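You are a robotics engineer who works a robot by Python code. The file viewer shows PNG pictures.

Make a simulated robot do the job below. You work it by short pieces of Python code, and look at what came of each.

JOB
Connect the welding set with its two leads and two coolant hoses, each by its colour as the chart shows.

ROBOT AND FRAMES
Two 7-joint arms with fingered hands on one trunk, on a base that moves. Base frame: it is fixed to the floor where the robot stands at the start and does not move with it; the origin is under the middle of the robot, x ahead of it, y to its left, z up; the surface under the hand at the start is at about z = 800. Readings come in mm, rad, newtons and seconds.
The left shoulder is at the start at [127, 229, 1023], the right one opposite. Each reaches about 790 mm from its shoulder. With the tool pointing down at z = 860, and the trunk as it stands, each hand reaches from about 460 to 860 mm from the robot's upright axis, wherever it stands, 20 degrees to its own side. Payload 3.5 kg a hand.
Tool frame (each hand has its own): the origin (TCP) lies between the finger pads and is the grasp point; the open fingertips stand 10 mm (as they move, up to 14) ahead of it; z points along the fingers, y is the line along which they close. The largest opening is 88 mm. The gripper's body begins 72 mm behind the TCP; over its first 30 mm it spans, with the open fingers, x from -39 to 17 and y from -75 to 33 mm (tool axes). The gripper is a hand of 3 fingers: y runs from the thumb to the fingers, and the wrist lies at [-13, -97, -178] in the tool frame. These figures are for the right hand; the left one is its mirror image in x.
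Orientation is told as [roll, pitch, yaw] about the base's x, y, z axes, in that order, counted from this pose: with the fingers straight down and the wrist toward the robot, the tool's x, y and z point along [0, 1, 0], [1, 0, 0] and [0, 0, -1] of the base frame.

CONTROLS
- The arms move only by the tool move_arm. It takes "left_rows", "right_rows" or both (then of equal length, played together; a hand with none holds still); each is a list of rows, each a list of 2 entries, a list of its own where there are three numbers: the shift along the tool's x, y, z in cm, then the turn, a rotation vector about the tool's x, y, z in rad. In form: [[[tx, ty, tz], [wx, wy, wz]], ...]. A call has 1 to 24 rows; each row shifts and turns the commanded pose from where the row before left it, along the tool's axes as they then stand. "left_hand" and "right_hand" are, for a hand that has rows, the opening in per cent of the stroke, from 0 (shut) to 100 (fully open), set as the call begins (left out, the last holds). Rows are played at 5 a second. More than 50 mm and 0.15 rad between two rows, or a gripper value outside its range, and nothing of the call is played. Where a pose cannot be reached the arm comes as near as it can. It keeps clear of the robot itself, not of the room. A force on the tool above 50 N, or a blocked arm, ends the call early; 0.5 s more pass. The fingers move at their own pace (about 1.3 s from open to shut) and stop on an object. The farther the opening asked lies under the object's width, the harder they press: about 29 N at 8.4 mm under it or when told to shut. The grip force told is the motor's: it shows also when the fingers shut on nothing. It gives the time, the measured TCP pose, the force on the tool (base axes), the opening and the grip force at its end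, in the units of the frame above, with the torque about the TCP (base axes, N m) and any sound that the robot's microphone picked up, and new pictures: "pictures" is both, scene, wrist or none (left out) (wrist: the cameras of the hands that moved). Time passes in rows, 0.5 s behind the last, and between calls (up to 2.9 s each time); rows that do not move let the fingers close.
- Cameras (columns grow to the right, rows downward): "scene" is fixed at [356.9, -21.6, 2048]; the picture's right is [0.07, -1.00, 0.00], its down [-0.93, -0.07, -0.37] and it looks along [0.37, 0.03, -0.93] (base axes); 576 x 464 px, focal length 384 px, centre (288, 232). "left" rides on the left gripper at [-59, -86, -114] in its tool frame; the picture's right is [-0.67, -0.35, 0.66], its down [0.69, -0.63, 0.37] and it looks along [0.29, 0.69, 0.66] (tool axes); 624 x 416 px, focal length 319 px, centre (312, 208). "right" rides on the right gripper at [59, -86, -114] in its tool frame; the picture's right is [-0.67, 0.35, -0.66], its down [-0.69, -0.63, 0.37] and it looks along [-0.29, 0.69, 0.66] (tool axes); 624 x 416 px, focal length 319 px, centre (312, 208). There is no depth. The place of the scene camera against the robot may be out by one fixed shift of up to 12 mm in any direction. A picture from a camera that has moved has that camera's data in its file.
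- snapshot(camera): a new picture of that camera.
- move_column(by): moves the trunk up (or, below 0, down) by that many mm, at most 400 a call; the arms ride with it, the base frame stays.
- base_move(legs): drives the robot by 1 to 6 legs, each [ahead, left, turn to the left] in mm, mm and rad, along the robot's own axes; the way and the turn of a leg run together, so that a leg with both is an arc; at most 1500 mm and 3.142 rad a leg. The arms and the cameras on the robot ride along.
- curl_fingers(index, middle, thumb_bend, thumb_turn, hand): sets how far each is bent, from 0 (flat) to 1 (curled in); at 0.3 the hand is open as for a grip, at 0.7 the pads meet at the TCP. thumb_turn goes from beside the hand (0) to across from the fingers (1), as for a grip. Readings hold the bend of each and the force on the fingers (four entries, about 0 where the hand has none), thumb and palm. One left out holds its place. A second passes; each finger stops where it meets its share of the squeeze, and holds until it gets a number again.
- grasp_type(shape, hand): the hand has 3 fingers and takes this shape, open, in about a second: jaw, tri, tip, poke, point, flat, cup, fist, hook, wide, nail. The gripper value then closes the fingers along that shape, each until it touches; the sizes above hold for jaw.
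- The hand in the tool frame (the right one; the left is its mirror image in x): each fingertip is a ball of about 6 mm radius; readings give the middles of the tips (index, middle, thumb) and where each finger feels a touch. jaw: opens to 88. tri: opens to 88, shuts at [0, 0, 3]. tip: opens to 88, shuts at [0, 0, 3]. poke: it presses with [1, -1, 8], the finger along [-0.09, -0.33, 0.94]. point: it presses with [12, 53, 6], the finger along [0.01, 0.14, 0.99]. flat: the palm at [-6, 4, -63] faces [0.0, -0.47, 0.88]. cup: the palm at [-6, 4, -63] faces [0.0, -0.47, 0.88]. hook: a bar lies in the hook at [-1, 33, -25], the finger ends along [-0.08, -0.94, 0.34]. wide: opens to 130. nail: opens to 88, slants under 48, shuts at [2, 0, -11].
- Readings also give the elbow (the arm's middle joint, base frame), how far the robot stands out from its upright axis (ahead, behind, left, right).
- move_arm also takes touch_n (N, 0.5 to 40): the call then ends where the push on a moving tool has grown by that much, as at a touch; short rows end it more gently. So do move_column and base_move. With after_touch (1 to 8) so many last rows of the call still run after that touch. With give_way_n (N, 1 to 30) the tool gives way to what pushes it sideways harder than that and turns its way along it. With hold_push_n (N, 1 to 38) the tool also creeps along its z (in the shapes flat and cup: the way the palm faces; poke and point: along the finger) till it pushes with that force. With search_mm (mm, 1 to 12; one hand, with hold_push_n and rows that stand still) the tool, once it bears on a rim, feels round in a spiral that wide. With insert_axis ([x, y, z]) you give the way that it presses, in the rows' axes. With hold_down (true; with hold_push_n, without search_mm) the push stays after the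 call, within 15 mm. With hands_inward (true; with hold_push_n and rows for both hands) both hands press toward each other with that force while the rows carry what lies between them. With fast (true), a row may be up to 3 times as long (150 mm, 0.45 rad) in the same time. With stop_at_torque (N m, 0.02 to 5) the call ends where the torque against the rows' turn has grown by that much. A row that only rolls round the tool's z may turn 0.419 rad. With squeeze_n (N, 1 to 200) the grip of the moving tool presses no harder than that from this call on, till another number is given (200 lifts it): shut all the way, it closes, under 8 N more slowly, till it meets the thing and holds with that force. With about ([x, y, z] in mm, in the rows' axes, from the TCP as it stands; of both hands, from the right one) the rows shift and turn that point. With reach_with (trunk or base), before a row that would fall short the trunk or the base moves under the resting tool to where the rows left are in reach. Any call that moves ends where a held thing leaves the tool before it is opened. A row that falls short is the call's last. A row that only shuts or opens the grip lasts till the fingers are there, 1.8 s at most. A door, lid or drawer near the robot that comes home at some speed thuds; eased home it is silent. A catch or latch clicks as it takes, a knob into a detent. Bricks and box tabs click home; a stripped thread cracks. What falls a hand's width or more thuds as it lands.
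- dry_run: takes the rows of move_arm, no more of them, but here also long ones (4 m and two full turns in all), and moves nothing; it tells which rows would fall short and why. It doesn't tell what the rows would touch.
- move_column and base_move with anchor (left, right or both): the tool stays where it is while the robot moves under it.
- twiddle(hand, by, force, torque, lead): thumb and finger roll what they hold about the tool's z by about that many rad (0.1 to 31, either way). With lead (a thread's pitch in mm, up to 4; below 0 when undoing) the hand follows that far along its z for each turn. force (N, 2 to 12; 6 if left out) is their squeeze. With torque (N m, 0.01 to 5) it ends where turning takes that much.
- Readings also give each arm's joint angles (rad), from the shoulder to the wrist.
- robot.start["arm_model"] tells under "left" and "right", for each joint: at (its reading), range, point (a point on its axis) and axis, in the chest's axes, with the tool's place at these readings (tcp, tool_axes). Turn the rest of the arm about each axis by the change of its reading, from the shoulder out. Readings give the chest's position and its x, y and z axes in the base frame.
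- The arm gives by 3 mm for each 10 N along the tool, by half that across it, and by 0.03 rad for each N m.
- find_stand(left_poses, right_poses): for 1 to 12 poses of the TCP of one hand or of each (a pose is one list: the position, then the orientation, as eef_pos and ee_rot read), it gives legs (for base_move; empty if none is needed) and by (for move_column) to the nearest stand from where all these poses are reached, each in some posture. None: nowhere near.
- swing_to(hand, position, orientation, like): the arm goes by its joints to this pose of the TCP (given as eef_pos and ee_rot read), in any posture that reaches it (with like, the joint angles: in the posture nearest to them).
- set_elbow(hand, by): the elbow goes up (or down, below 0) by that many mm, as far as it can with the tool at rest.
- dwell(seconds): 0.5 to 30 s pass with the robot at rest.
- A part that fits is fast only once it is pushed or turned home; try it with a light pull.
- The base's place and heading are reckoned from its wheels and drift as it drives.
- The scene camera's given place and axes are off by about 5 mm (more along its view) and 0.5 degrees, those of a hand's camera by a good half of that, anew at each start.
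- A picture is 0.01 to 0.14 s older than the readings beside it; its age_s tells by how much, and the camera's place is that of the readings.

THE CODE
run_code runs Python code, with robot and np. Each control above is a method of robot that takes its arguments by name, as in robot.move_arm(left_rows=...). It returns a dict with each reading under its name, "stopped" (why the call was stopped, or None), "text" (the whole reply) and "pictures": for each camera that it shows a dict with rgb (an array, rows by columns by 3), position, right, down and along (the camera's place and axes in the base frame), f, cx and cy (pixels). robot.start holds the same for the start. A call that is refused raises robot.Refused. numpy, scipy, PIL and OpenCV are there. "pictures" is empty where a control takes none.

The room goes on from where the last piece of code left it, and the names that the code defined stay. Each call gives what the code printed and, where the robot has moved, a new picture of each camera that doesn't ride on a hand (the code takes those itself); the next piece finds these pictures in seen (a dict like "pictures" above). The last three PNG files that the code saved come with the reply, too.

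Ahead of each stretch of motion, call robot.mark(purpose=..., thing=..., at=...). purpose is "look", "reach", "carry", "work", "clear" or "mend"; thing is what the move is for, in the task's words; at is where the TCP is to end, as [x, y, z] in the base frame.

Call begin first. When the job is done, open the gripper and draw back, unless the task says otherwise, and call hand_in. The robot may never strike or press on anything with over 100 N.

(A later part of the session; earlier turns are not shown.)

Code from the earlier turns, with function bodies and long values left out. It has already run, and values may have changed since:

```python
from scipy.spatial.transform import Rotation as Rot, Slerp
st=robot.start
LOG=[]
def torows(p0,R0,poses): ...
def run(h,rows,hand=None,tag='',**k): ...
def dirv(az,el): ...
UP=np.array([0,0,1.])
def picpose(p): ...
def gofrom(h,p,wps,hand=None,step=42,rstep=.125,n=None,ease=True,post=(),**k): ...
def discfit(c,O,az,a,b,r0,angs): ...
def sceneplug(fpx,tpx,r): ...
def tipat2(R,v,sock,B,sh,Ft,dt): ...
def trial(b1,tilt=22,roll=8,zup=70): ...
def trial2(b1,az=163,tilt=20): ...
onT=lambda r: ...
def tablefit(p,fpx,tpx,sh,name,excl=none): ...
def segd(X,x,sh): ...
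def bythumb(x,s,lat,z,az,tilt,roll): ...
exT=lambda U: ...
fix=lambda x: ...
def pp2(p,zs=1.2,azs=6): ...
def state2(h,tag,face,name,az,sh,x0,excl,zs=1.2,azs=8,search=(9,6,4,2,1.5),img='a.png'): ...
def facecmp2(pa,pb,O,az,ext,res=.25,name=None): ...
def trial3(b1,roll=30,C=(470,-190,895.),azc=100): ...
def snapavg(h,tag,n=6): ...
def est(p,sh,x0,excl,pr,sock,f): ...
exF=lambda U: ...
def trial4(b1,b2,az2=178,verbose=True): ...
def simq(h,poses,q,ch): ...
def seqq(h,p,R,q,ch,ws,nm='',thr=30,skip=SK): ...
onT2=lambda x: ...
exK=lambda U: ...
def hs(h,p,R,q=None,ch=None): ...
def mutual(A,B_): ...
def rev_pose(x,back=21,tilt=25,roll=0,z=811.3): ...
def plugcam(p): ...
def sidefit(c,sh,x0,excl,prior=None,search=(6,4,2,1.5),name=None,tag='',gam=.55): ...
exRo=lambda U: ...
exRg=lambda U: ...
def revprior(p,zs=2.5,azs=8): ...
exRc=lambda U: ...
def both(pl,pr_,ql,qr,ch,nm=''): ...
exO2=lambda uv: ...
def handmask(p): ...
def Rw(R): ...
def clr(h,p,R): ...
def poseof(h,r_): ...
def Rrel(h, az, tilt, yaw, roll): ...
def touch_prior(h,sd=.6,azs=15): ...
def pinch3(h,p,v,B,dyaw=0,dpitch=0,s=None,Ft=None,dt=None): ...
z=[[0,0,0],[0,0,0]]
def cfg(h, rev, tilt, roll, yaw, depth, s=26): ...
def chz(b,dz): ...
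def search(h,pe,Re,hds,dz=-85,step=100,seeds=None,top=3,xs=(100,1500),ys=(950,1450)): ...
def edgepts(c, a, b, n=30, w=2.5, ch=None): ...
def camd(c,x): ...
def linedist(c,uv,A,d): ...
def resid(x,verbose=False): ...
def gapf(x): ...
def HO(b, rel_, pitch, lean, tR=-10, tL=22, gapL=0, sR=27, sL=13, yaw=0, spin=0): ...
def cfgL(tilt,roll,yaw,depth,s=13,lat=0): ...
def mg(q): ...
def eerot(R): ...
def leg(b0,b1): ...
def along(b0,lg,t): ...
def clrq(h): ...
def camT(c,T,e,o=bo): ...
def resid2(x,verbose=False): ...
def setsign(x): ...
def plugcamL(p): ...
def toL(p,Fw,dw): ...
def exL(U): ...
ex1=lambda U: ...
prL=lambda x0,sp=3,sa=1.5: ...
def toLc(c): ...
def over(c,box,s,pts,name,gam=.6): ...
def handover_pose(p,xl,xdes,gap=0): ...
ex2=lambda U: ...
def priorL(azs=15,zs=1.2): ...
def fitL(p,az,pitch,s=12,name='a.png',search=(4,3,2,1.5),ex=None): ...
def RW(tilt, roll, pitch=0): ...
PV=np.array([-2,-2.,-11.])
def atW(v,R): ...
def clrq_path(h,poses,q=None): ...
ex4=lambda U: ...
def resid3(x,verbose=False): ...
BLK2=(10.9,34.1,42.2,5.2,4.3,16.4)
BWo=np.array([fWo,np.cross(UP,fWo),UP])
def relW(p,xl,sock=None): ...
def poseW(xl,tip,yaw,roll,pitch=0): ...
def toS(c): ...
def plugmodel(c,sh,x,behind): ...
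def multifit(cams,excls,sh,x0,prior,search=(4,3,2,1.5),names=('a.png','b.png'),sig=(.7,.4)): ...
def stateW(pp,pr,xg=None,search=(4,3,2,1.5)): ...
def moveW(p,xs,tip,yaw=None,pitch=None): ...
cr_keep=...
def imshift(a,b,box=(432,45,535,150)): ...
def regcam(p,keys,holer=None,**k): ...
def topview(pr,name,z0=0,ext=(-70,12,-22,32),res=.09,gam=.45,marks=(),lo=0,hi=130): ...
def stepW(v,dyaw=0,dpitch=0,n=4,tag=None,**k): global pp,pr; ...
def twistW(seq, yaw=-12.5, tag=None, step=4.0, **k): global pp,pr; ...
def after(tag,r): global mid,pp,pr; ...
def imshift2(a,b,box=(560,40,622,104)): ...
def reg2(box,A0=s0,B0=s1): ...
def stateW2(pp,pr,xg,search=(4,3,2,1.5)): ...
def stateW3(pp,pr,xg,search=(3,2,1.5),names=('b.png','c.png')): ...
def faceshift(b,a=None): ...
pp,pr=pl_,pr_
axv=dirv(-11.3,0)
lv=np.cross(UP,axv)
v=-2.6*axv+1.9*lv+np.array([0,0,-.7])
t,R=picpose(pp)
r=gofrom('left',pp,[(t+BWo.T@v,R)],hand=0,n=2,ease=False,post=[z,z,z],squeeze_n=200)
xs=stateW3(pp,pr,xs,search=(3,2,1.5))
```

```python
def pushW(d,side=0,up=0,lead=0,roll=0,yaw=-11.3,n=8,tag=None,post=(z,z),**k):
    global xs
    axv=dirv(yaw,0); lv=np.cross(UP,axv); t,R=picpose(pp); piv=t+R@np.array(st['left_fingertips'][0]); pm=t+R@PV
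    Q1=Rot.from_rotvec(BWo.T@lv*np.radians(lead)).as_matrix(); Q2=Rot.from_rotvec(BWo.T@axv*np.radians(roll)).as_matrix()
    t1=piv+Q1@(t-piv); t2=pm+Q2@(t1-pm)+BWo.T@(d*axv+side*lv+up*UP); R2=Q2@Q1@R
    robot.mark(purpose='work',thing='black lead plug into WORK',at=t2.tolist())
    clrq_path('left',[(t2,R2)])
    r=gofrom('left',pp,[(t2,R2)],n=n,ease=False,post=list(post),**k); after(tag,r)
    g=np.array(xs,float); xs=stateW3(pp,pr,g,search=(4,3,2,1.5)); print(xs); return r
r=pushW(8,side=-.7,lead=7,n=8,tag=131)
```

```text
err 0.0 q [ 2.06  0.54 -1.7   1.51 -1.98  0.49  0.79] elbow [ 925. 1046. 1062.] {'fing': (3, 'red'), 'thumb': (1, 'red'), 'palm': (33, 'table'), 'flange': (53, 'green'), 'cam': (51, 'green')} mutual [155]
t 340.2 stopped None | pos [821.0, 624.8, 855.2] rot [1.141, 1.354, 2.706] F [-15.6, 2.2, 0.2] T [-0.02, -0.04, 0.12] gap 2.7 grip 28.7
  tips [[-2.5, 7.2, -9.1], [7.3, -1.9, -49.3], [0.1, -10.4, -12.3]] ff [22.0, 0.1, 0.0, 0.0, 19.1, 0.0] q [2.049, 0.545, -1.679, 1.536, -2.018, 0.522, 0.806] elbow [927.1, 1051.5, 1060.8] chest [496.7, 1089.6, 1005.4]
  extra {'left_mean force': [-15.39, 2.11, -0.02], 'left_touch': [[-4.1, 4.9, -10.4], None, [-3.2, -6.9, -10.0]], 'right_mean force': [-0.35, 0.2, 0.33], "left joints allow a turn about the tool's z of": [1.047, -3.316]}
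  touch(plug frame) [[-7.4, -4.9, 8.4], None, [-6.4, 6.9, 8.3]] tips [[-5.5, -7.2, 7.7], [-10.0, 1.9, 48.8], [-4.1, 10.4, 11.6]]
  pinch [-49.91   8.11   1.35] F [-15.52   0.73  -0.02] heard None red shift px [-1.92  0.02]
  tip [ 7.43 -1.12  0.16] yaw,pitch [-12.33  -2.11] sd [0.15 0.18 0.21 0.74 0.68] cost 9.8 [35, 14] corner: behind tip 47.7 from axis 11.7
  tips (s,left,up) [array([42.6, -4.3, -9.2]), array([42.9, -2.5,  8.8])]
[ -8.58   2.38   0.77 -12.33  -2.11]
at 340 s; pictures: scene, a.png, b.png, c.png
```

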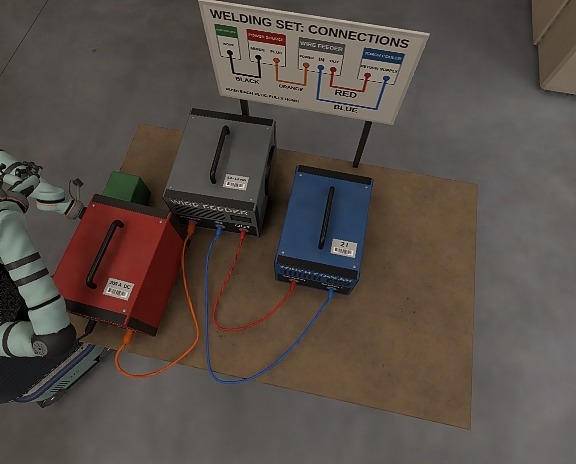

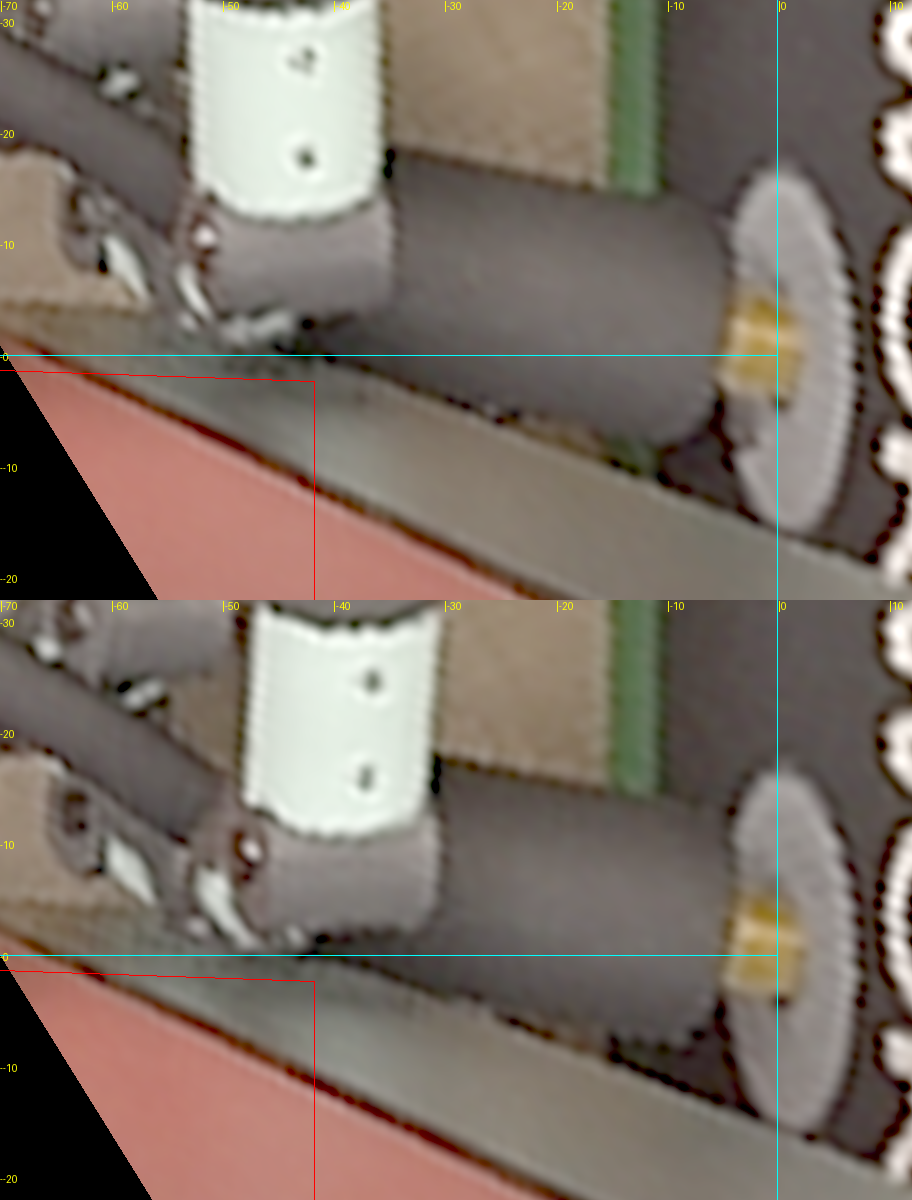

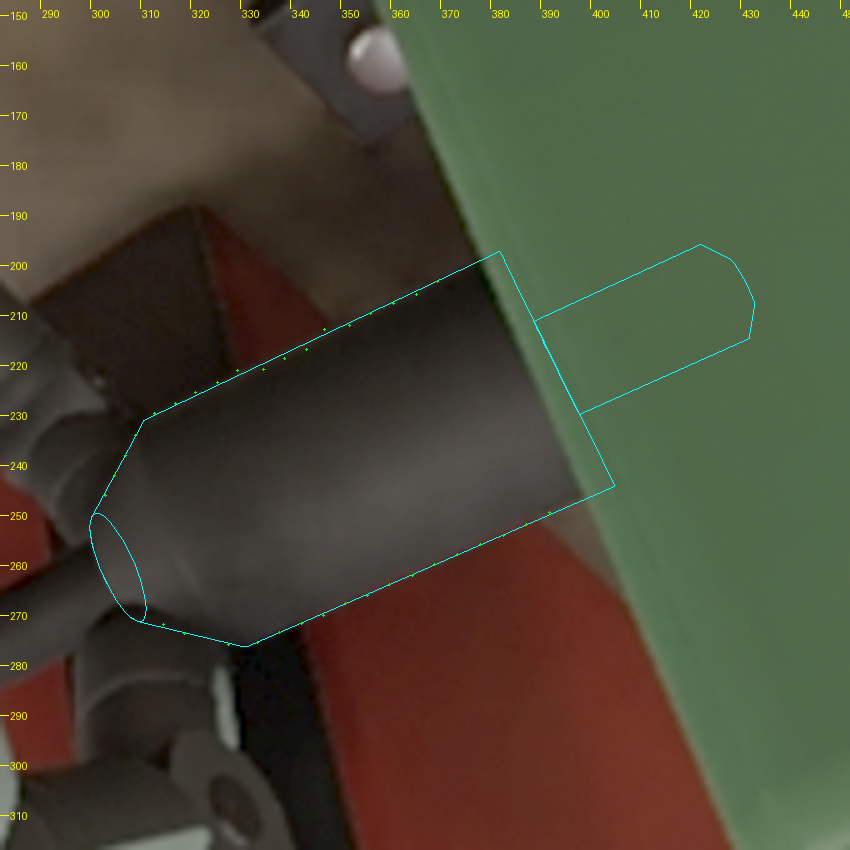

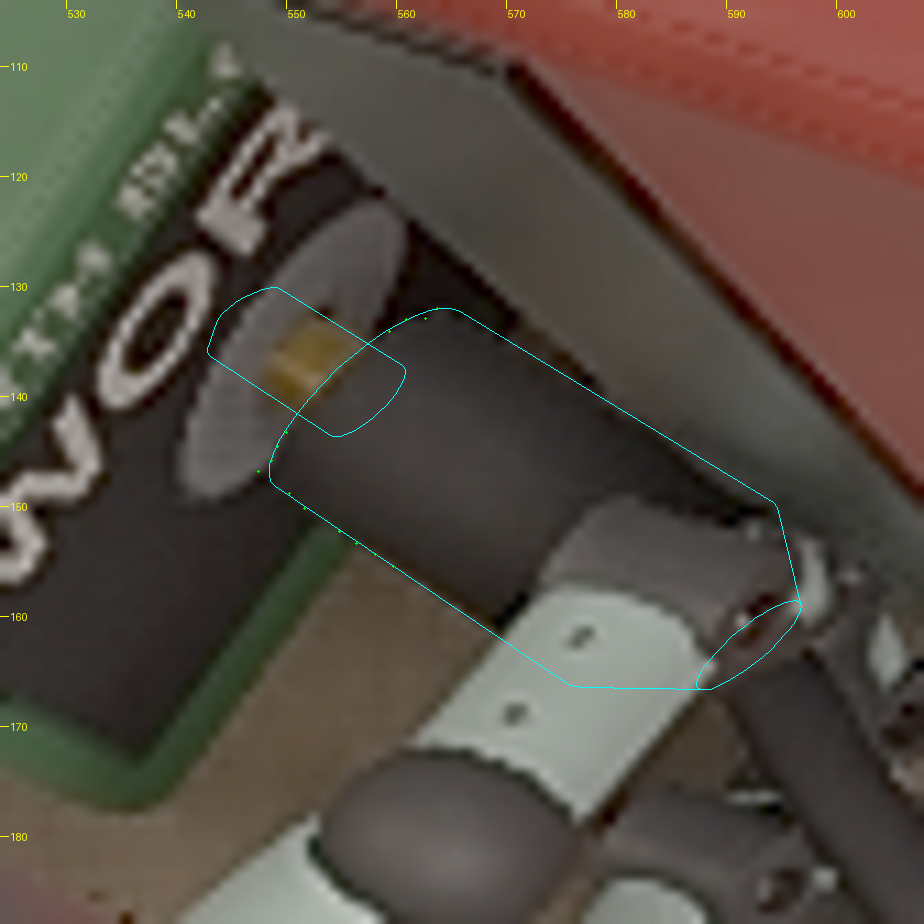

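```python
r=pushW(12,side=-1.0,lead=3,up=-.5,n=8,tag=132)
```

```text
err 0.0 q [ 2.04  0.54 -1.68  1.46 -1.78  0.48  0.61] elbow [ 924. 1049. 1057.] {'fing': (2, 'red'), 'thumb': (3, 'red'), 'palm': (34, 'table'), 'flange': (45, 'green'), 'cam': (48, 'green')} mutual [155]
t 342.3 stopped None | pos [823.0, 621.3, 856.4] rot [1.168, 1.303, 2.732] F [-37.5, 8.8, 0.8] T [0.03, 0.13, 0.39] gap 1.5 grip 29.1
  tips [[-2.5, 7.6, -9.5], [7.0, -2.3, -49.7], [2.7, -8.0, -13.1]] ff [36.3, 0.1, 0.0, 0.1, 22.6, 0.1] q [2.049, 0.539, -1.688, 1.485, -1.831, 0.48, 0.682] elbow [926.1, 1052.8, 1060.1] chest [492.0, 1090.6, 1007.1]
  extra {'left_mean force': [-36.23, 8.04, 0.07], 'left_touch': [[-4.2, 6.0, -9.9], None, [-0.1, -5.2, -14.8]], 'right_mean force': [0.2, -0.5, -0.08], "left joints allow a turn about the tool's z of": [1.222, -3.316]}
  touch(plug frame) [[-7.3, -6.0, 7.9], None, [-5.2, 5.2, 13.9]] tips [[-5.6, -7.6, 8.1], [-10.4, 2.3, 49.1], [-1.9, 8.0, 13.2]]
  pinch [-48.62   6.8    0.9 ] F [-36.8    4.79   0.07] heard None red shift px [-3.76 -1.18]
  tip [ 7.74 -0.94  0.76] yaw,pitch [-11.53  -0.47] sd [0.18 0.2  0.33 0.76 0.97] cost 11.8 [28, 11] corner: behind tip 48.2 from axis 11.3
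  tips (s,left,up) [array([40.2, -5.3, -8. ]), array([42.1, -3.8,  8.7])]
[ -8.33   2.34   0.9  -11.53  -0.47]
at 342 s; pictures: scene, a.png, b.png, c.png
```

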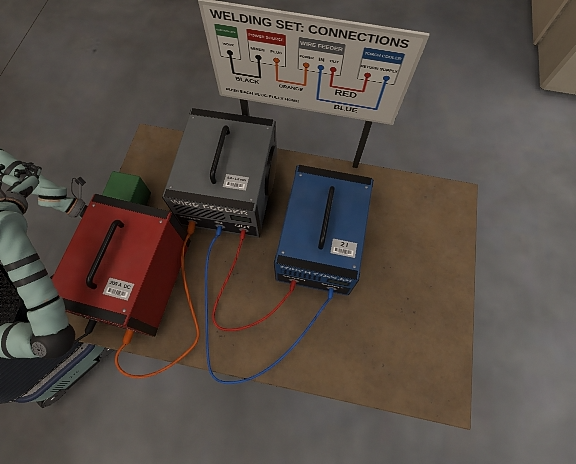

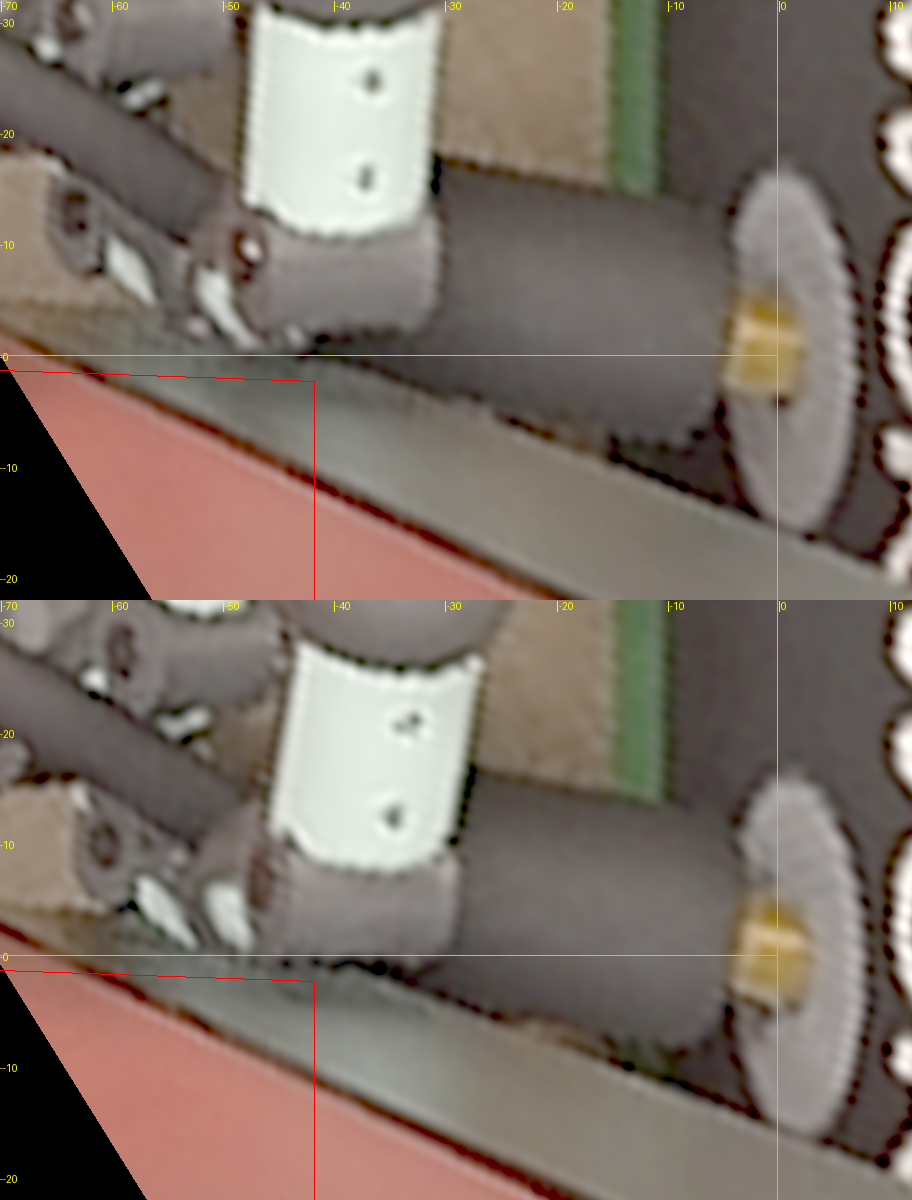

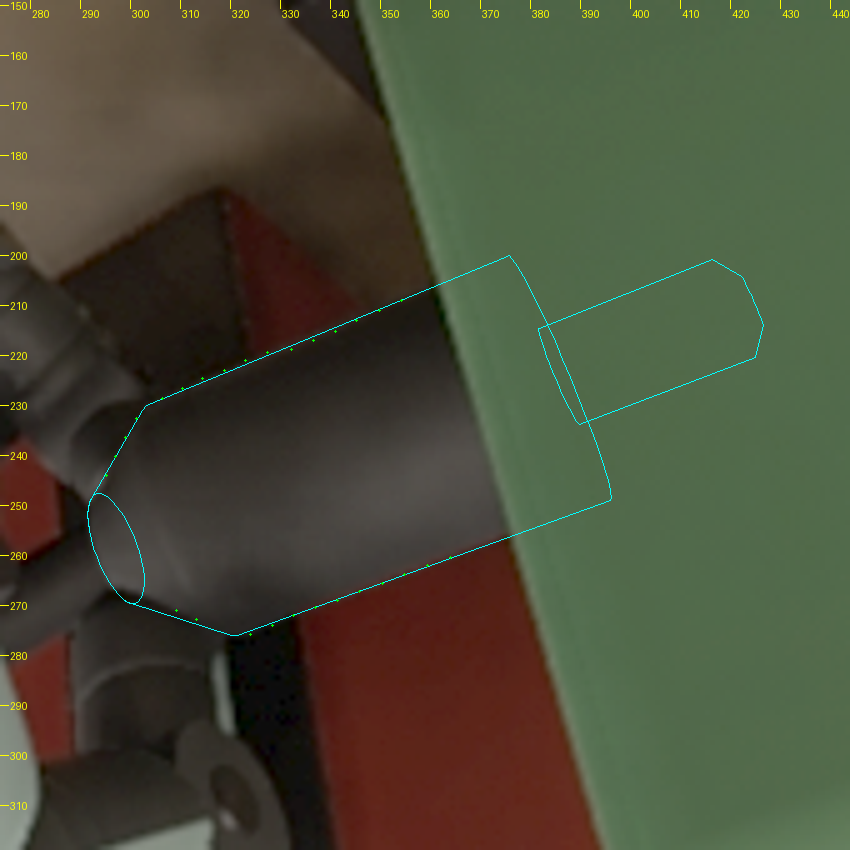

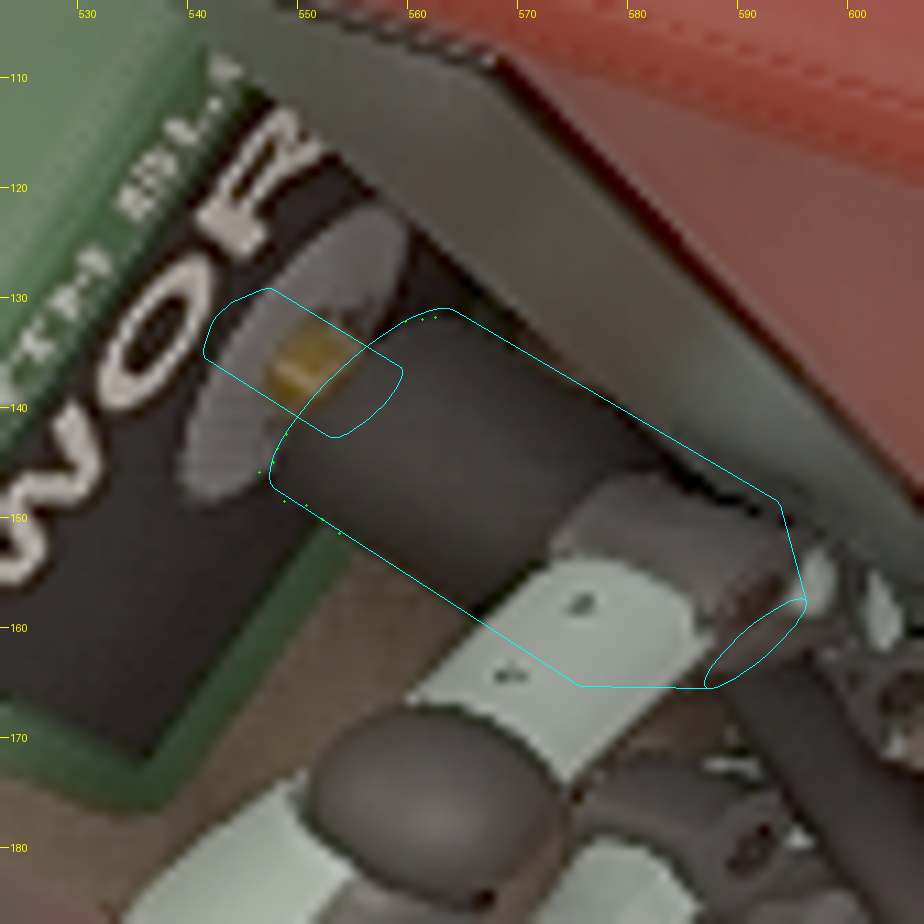

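```python
print(cr_keep['position'])
r=pushW(1.5,side=0,up=5,roll=7,lead=2,n=4,tag=133)
def rep():
    axv=dirv(xs[3],0); lv=np.cross(UP,axv); M=np.array([axv,lv,UP])@BWo; t,R=picpose(pp); F=np.array(st.get('left_mean force',st['left_wrist_force'])); T=np.array(st['left_wrist_torque'])*1000
    pm=R@np.array(st['left_fingertips'])[[0,2]].mean(0); print('  plug axes: F',(M@F).round(1),'|F|',np.linalg.norm(F).round(1),'T about pinch',(M@(T-np.cross(pm,F))).round(0),'roll',np.degrees(np.arctan2(-(M@R[:,1])[2],-(M@R[:,1])[1])).round(1))
rep()
```

```text
[-159.18   45.15  434.54]
err 0.0 q [ 2.11  0.5  -1.71  1.38 -1.54  0.61  0.4 ] elbow [ 905. 1039. 1078.] {'fing': (4, 'red'), 'thumb': (-2, 'red'), 'palm': (40, 'green'), 'flange': (47, 'green'), 'cam': (46, 'green')} mutual [127]
t 343.6 stopped None | pos [823.6, 622.7, 858.0] rot [0.826, 1.226, 2.405] F [-38.0, 7.9, -5.2] T [-0.12, 0.06, 0.31] gap 0.0 grip 28.8
  tips [[-2.2, 8.7, -8.1], [7.7, -0.9, -48.6], [2.9, -5.7, -14.1]] ff [43.5, 0.0, 0.1, 0.0, 19.9, 0.0] q [2.082, 0.511, -1.665, 1.41, -1.606, 0.644, 0.433] elbow [916.5, 1041.2, 1067.8] chest [494.7, 1089.6, 1006.2]
  extra {'left_mean force': [-38.1, 8.15, -5.04], 'left_touch': [[-2.3, 7.4, -7.0], None, [-0.2, -3.5, -13.3]], 'right_mean force': [0.68, -0.12, 0.19], "left joints allow a turn about the tool's z of": [1.047, -3.316]}
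  touch(plug frame) [[-4.6, -7.4, 5.8], None, [-4.7, 3.5, 12.4]] tips [[-4.8, -8.7, 6.9], [-9.4, 0.9, 48.3], [-2.1, 5.7, 14.2]]
  pinch [-48.65   6.29   2.19] F [-38.67   4.73  -5.04] heard None red shift px [-3.35 -0.81]
  tip [ 7.81 -0.35 -0.68] yaw,pitch [-10.59  -4.24] sd [0.17 0.23 0.28 0.82 0.82] cost 7.8 [22, 11] corner: behind tip 48.3 from axis 11.1
  tips (s,left,up) [array([39.7, -4.7, -8.7]), array([42.6, -2.7,  7.3])]
[ -8.26   2.66   0.53 -10.59  -4.24]
  plug axes: F [-38.9  -2.5  -5. ] |F| 39.3 T about pinch [ -81.   90. -110.] roll 99.1
at 344 s; pictures: scene, a.png, b.png, c.png
```

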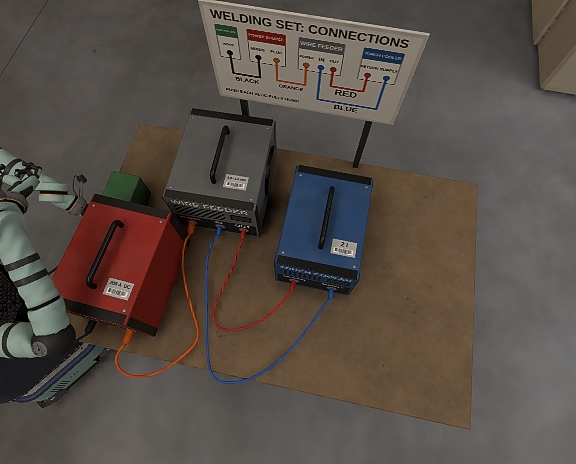

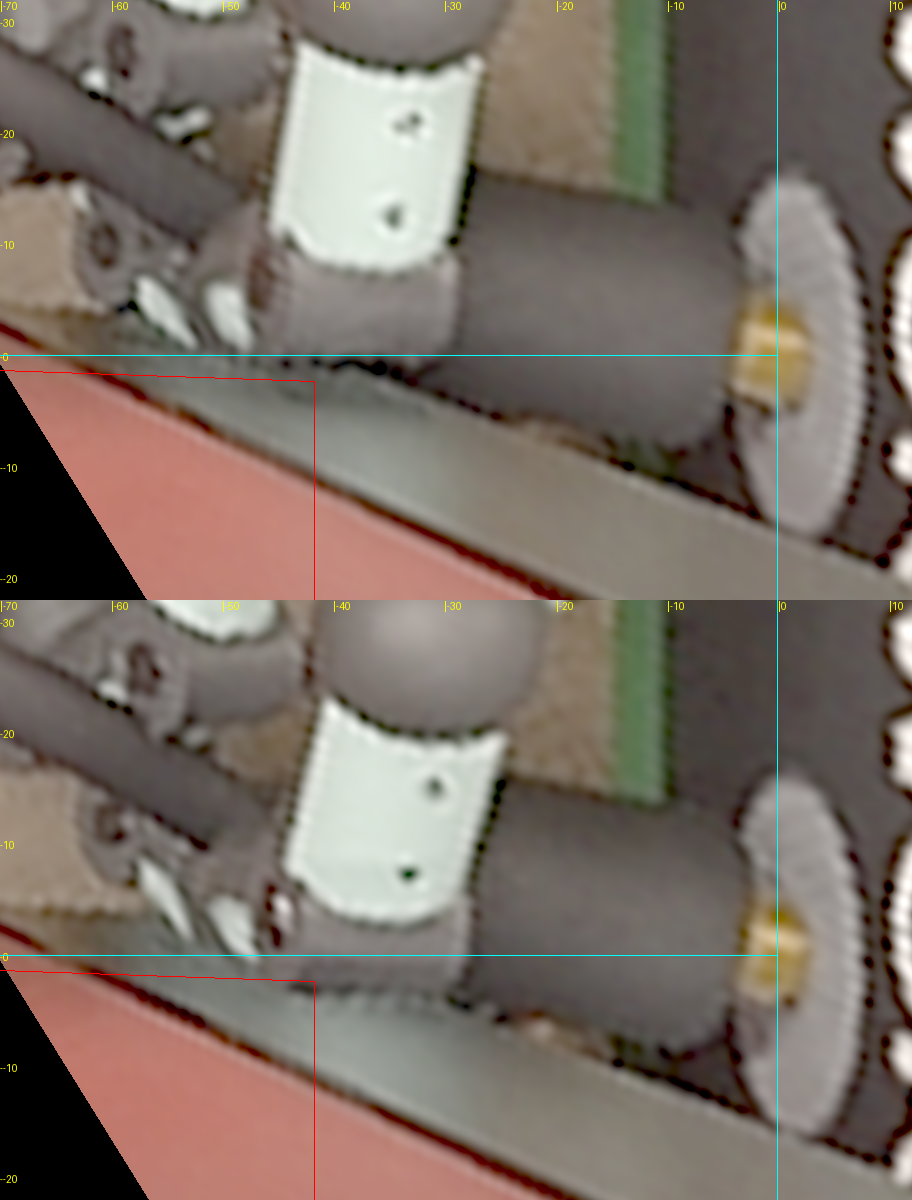

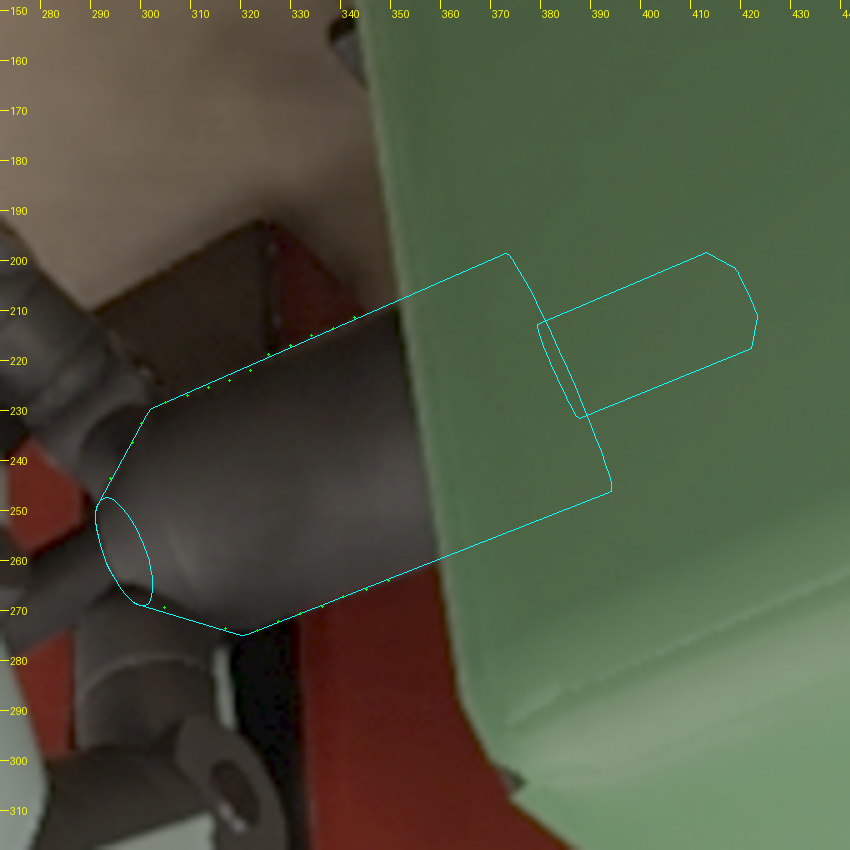

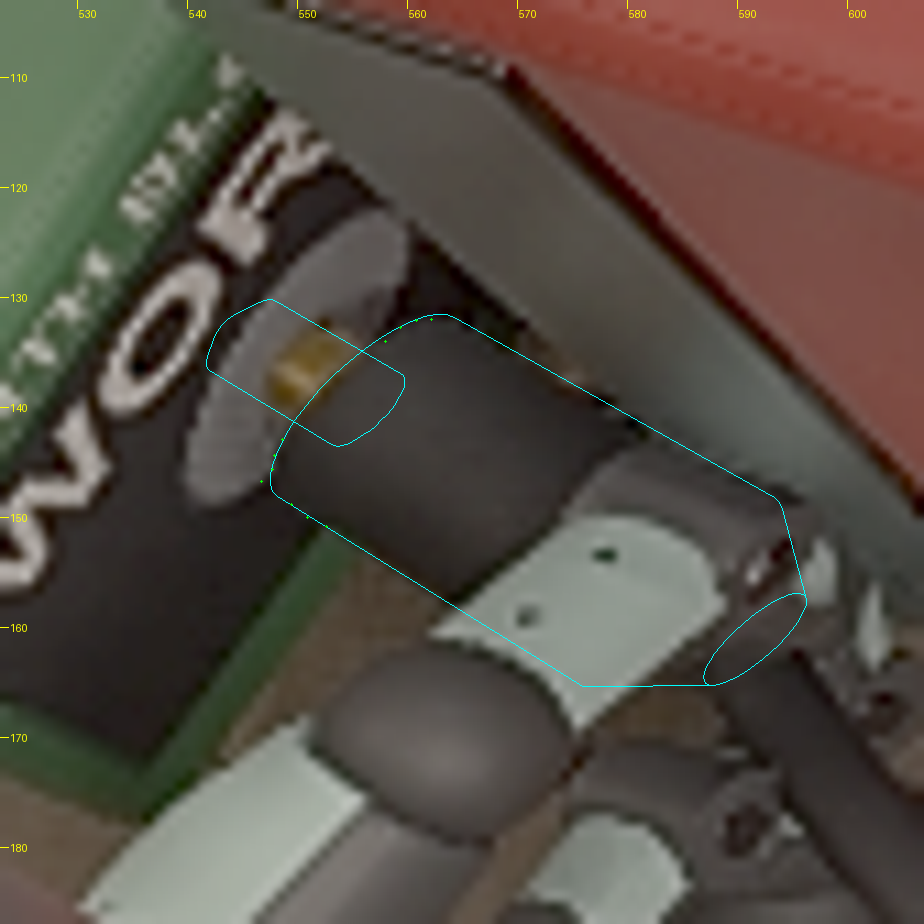

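```python
idx_=[i for i,(tg_,r) in enumerate(LOG) if r.get('heard')]
for i in idx_:
    r=LOG[i][1]; print('---',i,r['t'],r['heard'])
    if 'snap' not in str(r['heard']): continue
    h_='right' if np.linalg.norm(np.array(r['right_eef_pos'])-LOG[i-2][1]['right_eef_pos'])>np.linalg.norm(np.array(r['left_eef_pos'])-LOG[i-2][1]['left_eef_pos']) else 'left'
    for j in range(i-3,i+2):
        q_=LOG[j][1]
        if 'left_eef_pos' in q_: print('  ',h_,q_['t'],q_[h_+'_eef_pos'],q_.get(h_+'_mean force',q_[h_+'_wrist_force']),'tips x',q_[h_+'_fingertips'][0][0],q_[h_+'_fingertips'][2][0],str(q_['stopped'])[:40])
```

```text
--- 27 44.2 snap
   left 39.5 [645.7, -17.0, 843.4] [-7.2, -0.6, -1.7] tips x -3.6 -2.6 stopped in row 4 (left hand): the force 
   left 40.6 [644.1, -15.9, 839.7] [-1.0, -0.1, 0.4] tips x -3.2 -1.0 None
   left 42.8 [651.0, -17.2, 843.6] [-2.6, -1.6, -3.5] tips x -2.8 -1.0 stopped in row 6 (left hand): the force 
   left 44.2 [658.3, -18.2, 844.6] [-17.6, -0.3, -5.0] tips x -3.3 -1.7 None
   left 45.1 [658.4, -17.9, 844.1] [-0.63, -1.24, 2.01] tips x -3.8 -1.7 None
--- 41 68.2 snap
   left 63.6 [819.1, 160.3, 839.8] [-2.43, 2.19, 3.25] tips x -1.4 -0.8 None
   left 64.9 [811.3, 162.0, 842.6] [0.5, -0.6, -0.9] tips x -1.1 -0.8 None
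   left 66.7 [806.5, 160.8, 843.7] [0.49, 0.16, 0.04] tips x -2.8 -1.9 None
   left 68.2 [815.0, 158.1, 845.2] [-13.1, -1.1, 0.1] tips x -2.8 -3.5 None
   left 69.0 [812.6, 159.4, 844.4] [4.55, 0.55, 1.01] tips x -2.7 -1.8 None
--- 58 99.4 snap
   left 93.9 [827.0, 339.4, 850.8] [-6.8, 0.5, 2.2] tips x -4.5 -2.3 None
   left 96.1 [830.2, 341.4, 851.0] [-6.7, -3.1, 3.6] tips x -3.0 -3.4 stopped in row 8 (left hand): the force 
   left 97.8 [838.1, 342.0, 849.7] [-28.2, -1.2, 0.0] tips x -3.0 -7.1 None
   left 99.4 [841.5, 342.5, 850.8] [-28.5, -0.5, -3.2] tips x -2.1 -9.9 None
   left 100.4 [837.1, 342.2, 850.0] [-2.4, 1.57, 3.73] tips x -2.1 -6.1 None
--- 72 125.6 snap
   left 120.5 [438.4, 469.6, 843.2] [0.7, -0.4, -0.5] tips x -3.5 -3.8 None
   left 122.4 [452.9, 468.8, 840.3] [-4.0, -0.4, -2.0] tips x -3.5 -3.8 None
   left 123.5 [459.0, 466.9, 842.5] [-3.9, -1.7, -1.6] tips x -3.5 -3.8 None
   left 125.6 [467.1, 465.5, 844.1] [-21.3, 3.5, -1.3] tips x -2.8 -4.6 None
   left 126.9 [465.1, 466.5, 843.4] [-1.09, 4.02, 0.98] tips x -2.8 -4.5 None
--- 85 160.3 snap
   left 156.0 [630.2, -135.5, 838.1] [-2.1, 0.4, -0.9] tips x -3.1 -0.5 stopped in row 7 (left hand): the force 
   left 157.2 [630.9, -135.9, 842.6] [-2.9, 0.3, -1.7] tips x -4.1 -2.0 None
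   left 158.3 [632.3, -138.0, 845.7] [-3.8, 0.5, -2.8] tips x -5.1 -2.0 None
   left 160.3 [643.6, -138.2, 847.0] [-16.0, -0.5, -6.3] tips x -2.8 -4.4 None
   left 161.3 [642.3, -137.6, 845.7] [2.88, 1.19, -0.67] tips x -2.8 -1.7 None
--- 97 202.6 snap
   left 189.2 [796.6, 251.5, 839.8] [0.5, 0.1, -0.5] tips x -2.7 -2.0 None
   left 199.3 [805.4, 251.2, 840.3] [-0.8, -1.2, -0.5] tips x -2.7 -1.9 stopped in row 6 (left hand): the force 
   left 200.8 [810.3, 249.0, 845.3] [-4.0, -0.7, -2.6] tips x -2.5 -1.9 None
   left 202.6 [819.6, 248.7, 844.2] [-16.8, -0.7, -2.8] tips x -3.5 -4.4 None
   left 203.9 [815.8, 249.0, 845.3] [4.69, -0.03, -0.77] tips x -2.8 -0.8 None
--- 119 259.0 snap
   left 254.7 [458.1, 594.8, 831.9] [-1.5, 1.8, -1.5] tips x -2.7 -2.3 stopped in row 5 (left hand): the force 
   left 255.8 [463.8, 597.0, 833.4] [-5.2, -0.9, -4.3] tips x -2.7 -2.3 None
   left 256.7 [464.4, 597.7, 834.1] [-2.7, -2.3, -3.8] tips x -2.7 -1.9 None
   left 259.0 [472.0, 594.1, 833.1] [-5.1, 1.0, -3.9] tips x -3.7 -5.0 stopped in row 8 (left hand): the force 
   left 260.1 [470.6, 595.7, 833.2] [8.07, -1.29, -2.13] tips x -4.2 -4.5 None
at 344 s; pictures: none, as the robot has not moved
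```

```python
r=pushW(2.5,side=0,up=-11,roll=-17,lead=3,n=7,tag=134); rep()
```

```text
err 0.0 q [ 1.91  0.57 -1.63  1.48 -1.84  0.27  0.74] elbow [ 936. 1063. 1026.] {'fing': (0, 'red'), 'thumb': (3, 'red'), 'palm': (19, 'table'), 'flange': (51, 'green'), 'cam': (54, 'green')} mutual [193]
t 345.6 stopped None | pos [824.1, 622.0, 856.0] rot [1.67, 1.187, -3.101] F [-45.0, 13.5, 7.9] T [0.37, 0.17, 0.44] gap 1.7 grip 29.1
  tips [[-2.8, 7.5, -9.5], [6.8, -2.3, -48.5], [5.6, -6.5, -14.9]] ff [72.5, 0.0, 0.0, 0.0, 25.8, 0.1] q [1.908, 0.578, -1.6, 1.484, -1.791, 0.309, 0.653] elbow [943.7, 1066.9, 1023.9] chest [490.5, 1092.8, 1006.6]
  extra {'left_mean force': [-45.65, 13.06, 8.69], 'left_touch': [[-3.5, 6.7, -7.7], None, [2.8, -5.0, -13.8]], 'right_mean force': [-0.32, -0.18, 0.09], "left joints allow a turn about the tool's z of": [0.0, 0.0]}
  touch(plug frame) [[-5.9, -6.7, 6.0], None, [-2.1, 5.0, 13.9]] tips [[-5.9, -7.5, 8.0], [-10.2, 2.3, 47.9], [0.2, 6.5, 15.9]]
  pinch [-48.54   6.27  -1.58] F [-46.63   8.95   8.69] heard None red shift px [-5.04 -2.4 ]
  tip [ 6.87 -0.95 -0.49] yaw,pitch [-12.32  -4.39] sd [0.25 0.22 0.33 0.76 0.83] cost 2.5 [4, 9] corner: behind tip 47.2 from axis 11.7
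  tips (s,left,up) [array([ 37.3,  -6.8, -12.5]), array([42.5, -1.6,  3. ])]
[ -9.1    2.54   0.77 -12.32  -4.39]
  plug axes: F [-47.5  -1.2   8.7] |F| 48.3 T about pinch [ 203.  215. -108.] roll 82.2
at 346 s; pictures: scene, a.png, b.png, c.png
```

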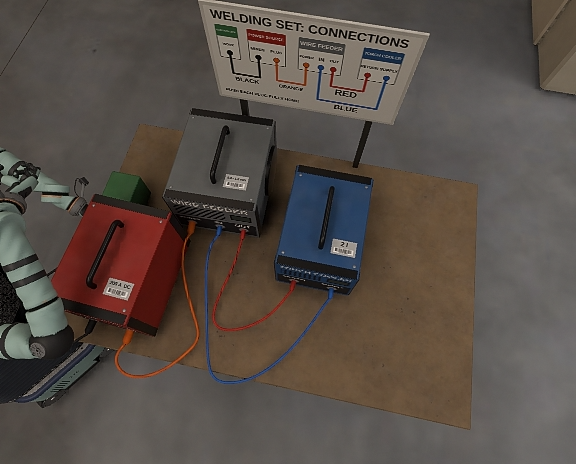

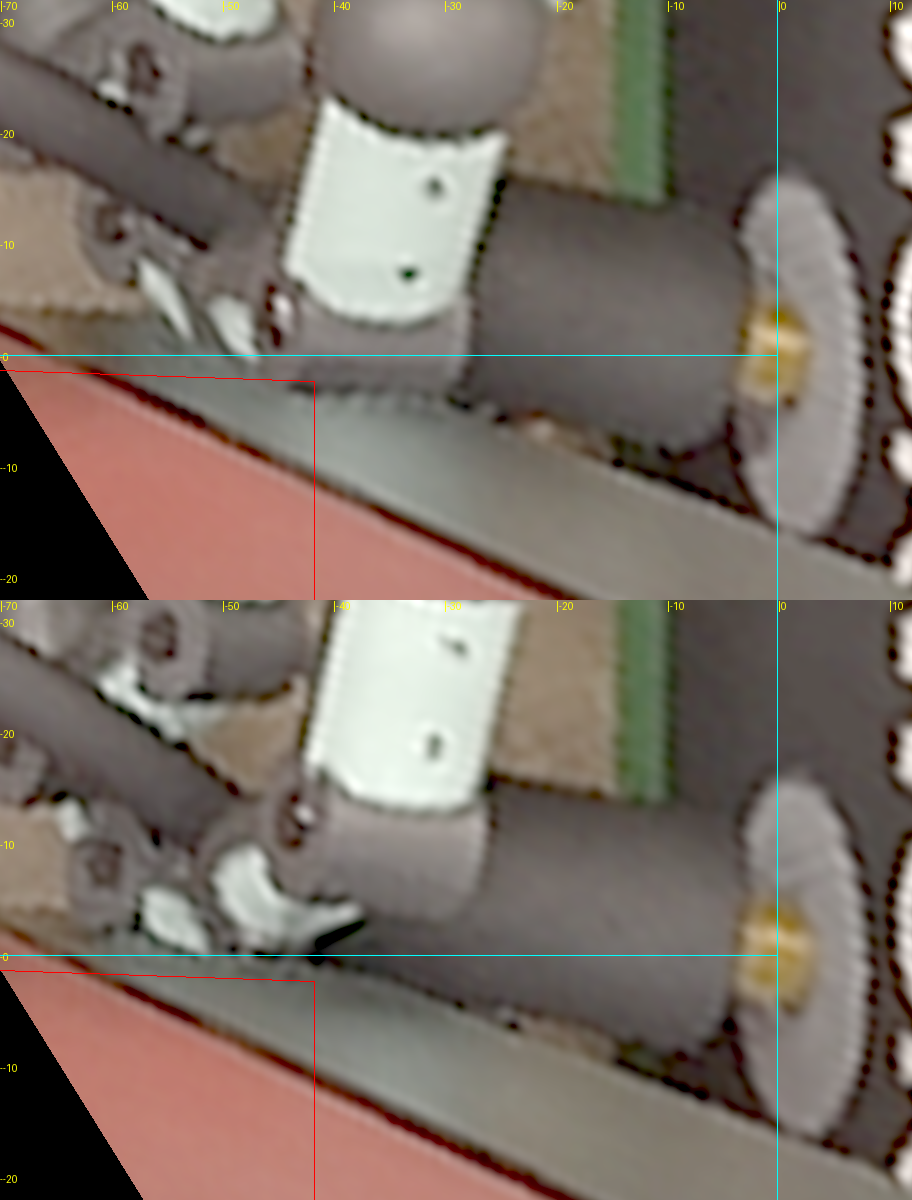

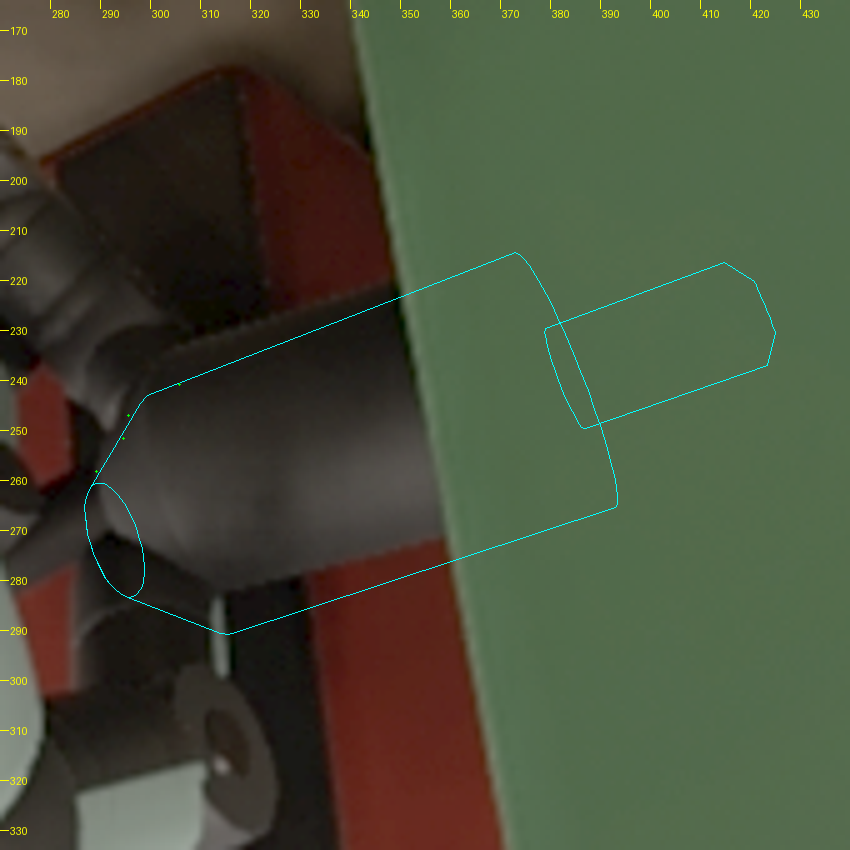

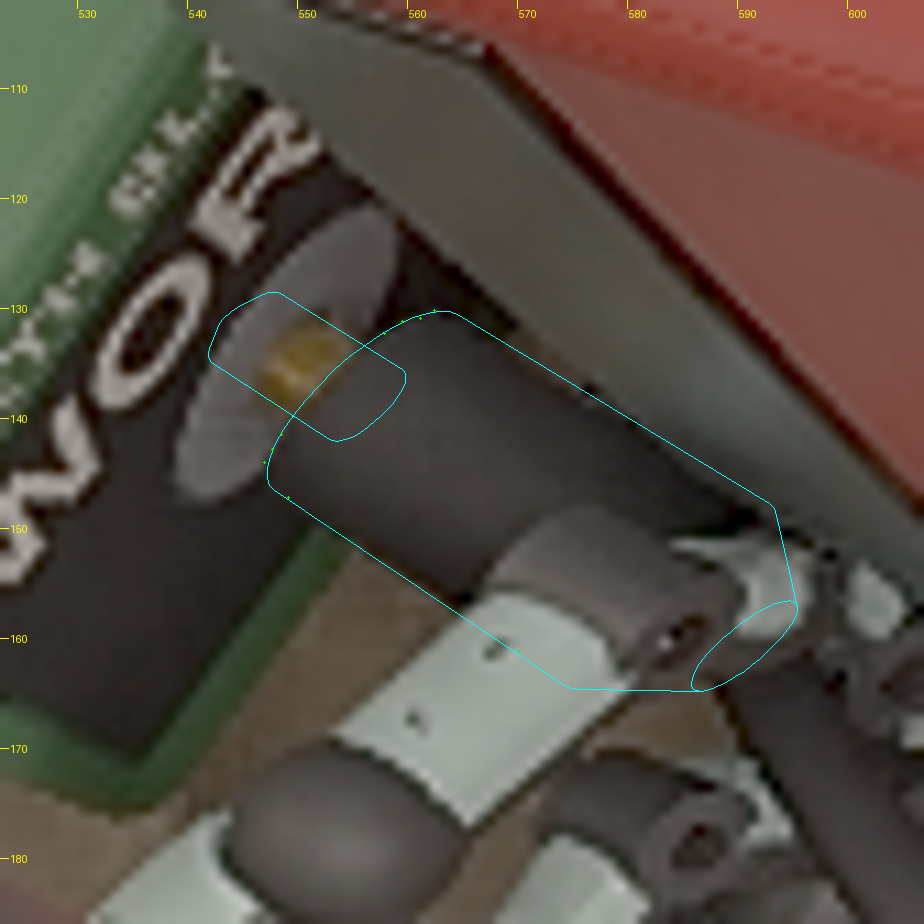

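```python
def poseW2(t,R,d,side=0,up=0,lead=0,roll=0,yaw=-11.3):
    axv=dirv(yaw,0); lv=np.cross(UP,axv); piv=t+R@np.array(st['left_fingertips'][0]); pm=t+R@PV
    Q1=Rot.from_rotvec(BWo.T@lv*np.radians(lead)).as_matrix(); Q2=Rot.from_rotvec(BWo.T@axv*np.radians(roll)).as_matrix()
    t1=piv+Q1@(t-piv); return pm+Q2@(t1-pm)+BWo.T@(d*axv+side*lv+up*UP),Q2@Q1@R
def seqW(seq,tag,purpose='work',post=(z,z),guess=None,**k):
    # seq: (n rows, d, side, up, lead, roll), all counted from now
    global xs
    t,R=picpose(pp); poses=[]; a0=np.zeros(5)
    for s_ in seq:
        a1=np.array(s_[1:],float)
        for i in range(1,s_[0]+1): poses.append(poseW2(t,R,*(a0+(a1-a0)*i/s_[0])))
        a0=a1
    robot.mark(purpose=purpose,thing='black lead plug at WORK',at=poses[-1][0].tolist())
    clrq_path('left',poses[1::3]+poses[-1:]); r=run('left',torows(t,R,poses)+list(post),**k); after(tag,r)
    xs=stateW3(pp,pr,np.array(xs if guess is None else guess,float),search=(5,4,3,2,1.5)); print(xs,st['left_touch']); rep(); return r
r=seqW([(4,-14,1.5,5,-2,7),(3,-23,5.5,6.5,-5,10)],135,purpose='mend',guess=[-8.5,2.5,.5,-11.4,-1])
```

```text
err 0.0 q [ 2.05  0.55 -1.68  1.54 -1.83  0.49  0.69] elbow [ 919. 1056. 1067.] {'fing': (5, 'red'), 'thumb': (5, 'red'), 'palm': (31, 'table'), 'flange': (56, 'green'), 'cam': (54, 'green')} mutual [174, 157, 151]
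t 347.5 stopped None | pos [820.2, 624.0, 855.6] rot [1.179, 1.3, 2.717] F [-3.8, -14.4, 0.3] T [0.01, 0.03, -0.18] gap 0.1 grip 28.6
  tips [[-3.4, 5.6, -8.3], [6.8, -2.3, -48.5], [1.1, -5.6, -13.9]] ff [22.4, 0.0, 0.1, 0.0, 13.8, 0.1] q [2.049, 0.559, -1.674, 1.532, -1.862, 0.489, 0.696] elbow [927.9, 1057.1, 1063.8] chest [499.4, 1087.8, 1006.9]
  extra {'left_mean force': [-3.59, -14.43, 0.78], 'left_touch': [[-4.7, 3.5, -8.4], None, [-2.5, -3.8, -14.5]], 'right_mean force': [-0.2, -0.08, 0.2], "left joints allow a turn about the tool's z of": [1.047, -3.316]}
  pinch [-50.51   9.68   0.4 ] F [ -2.29 -14.69   0.78] heard None red shift px [-1.12  0.49]
  tip [ 6.1  -1.32  0.21] yaw,pitch [-17.35  -1.08] sd [0.23 0.17 0.24 0.81 0.77] cost 9.7 [26, 13] corner: behind tip 45.3 from axis 15.2
  tips (s,left,up) [array([40.3, -8.7, -6.7]), array([43.5, -5.2,  5.7])]
[ -9.56   3.57   0.52 -17.35  -1.08] [[-4.7, 3.5, -8.4], None, [-2.5, -3.8, -14.5]]
  plug axes: F [  2.2 -14.7   0.8] |F| 14.9 T about pinch [ -23.   28. -196.] roll 90.6
at 348 s; pictures: scene, a.png, b.png, c.png
```

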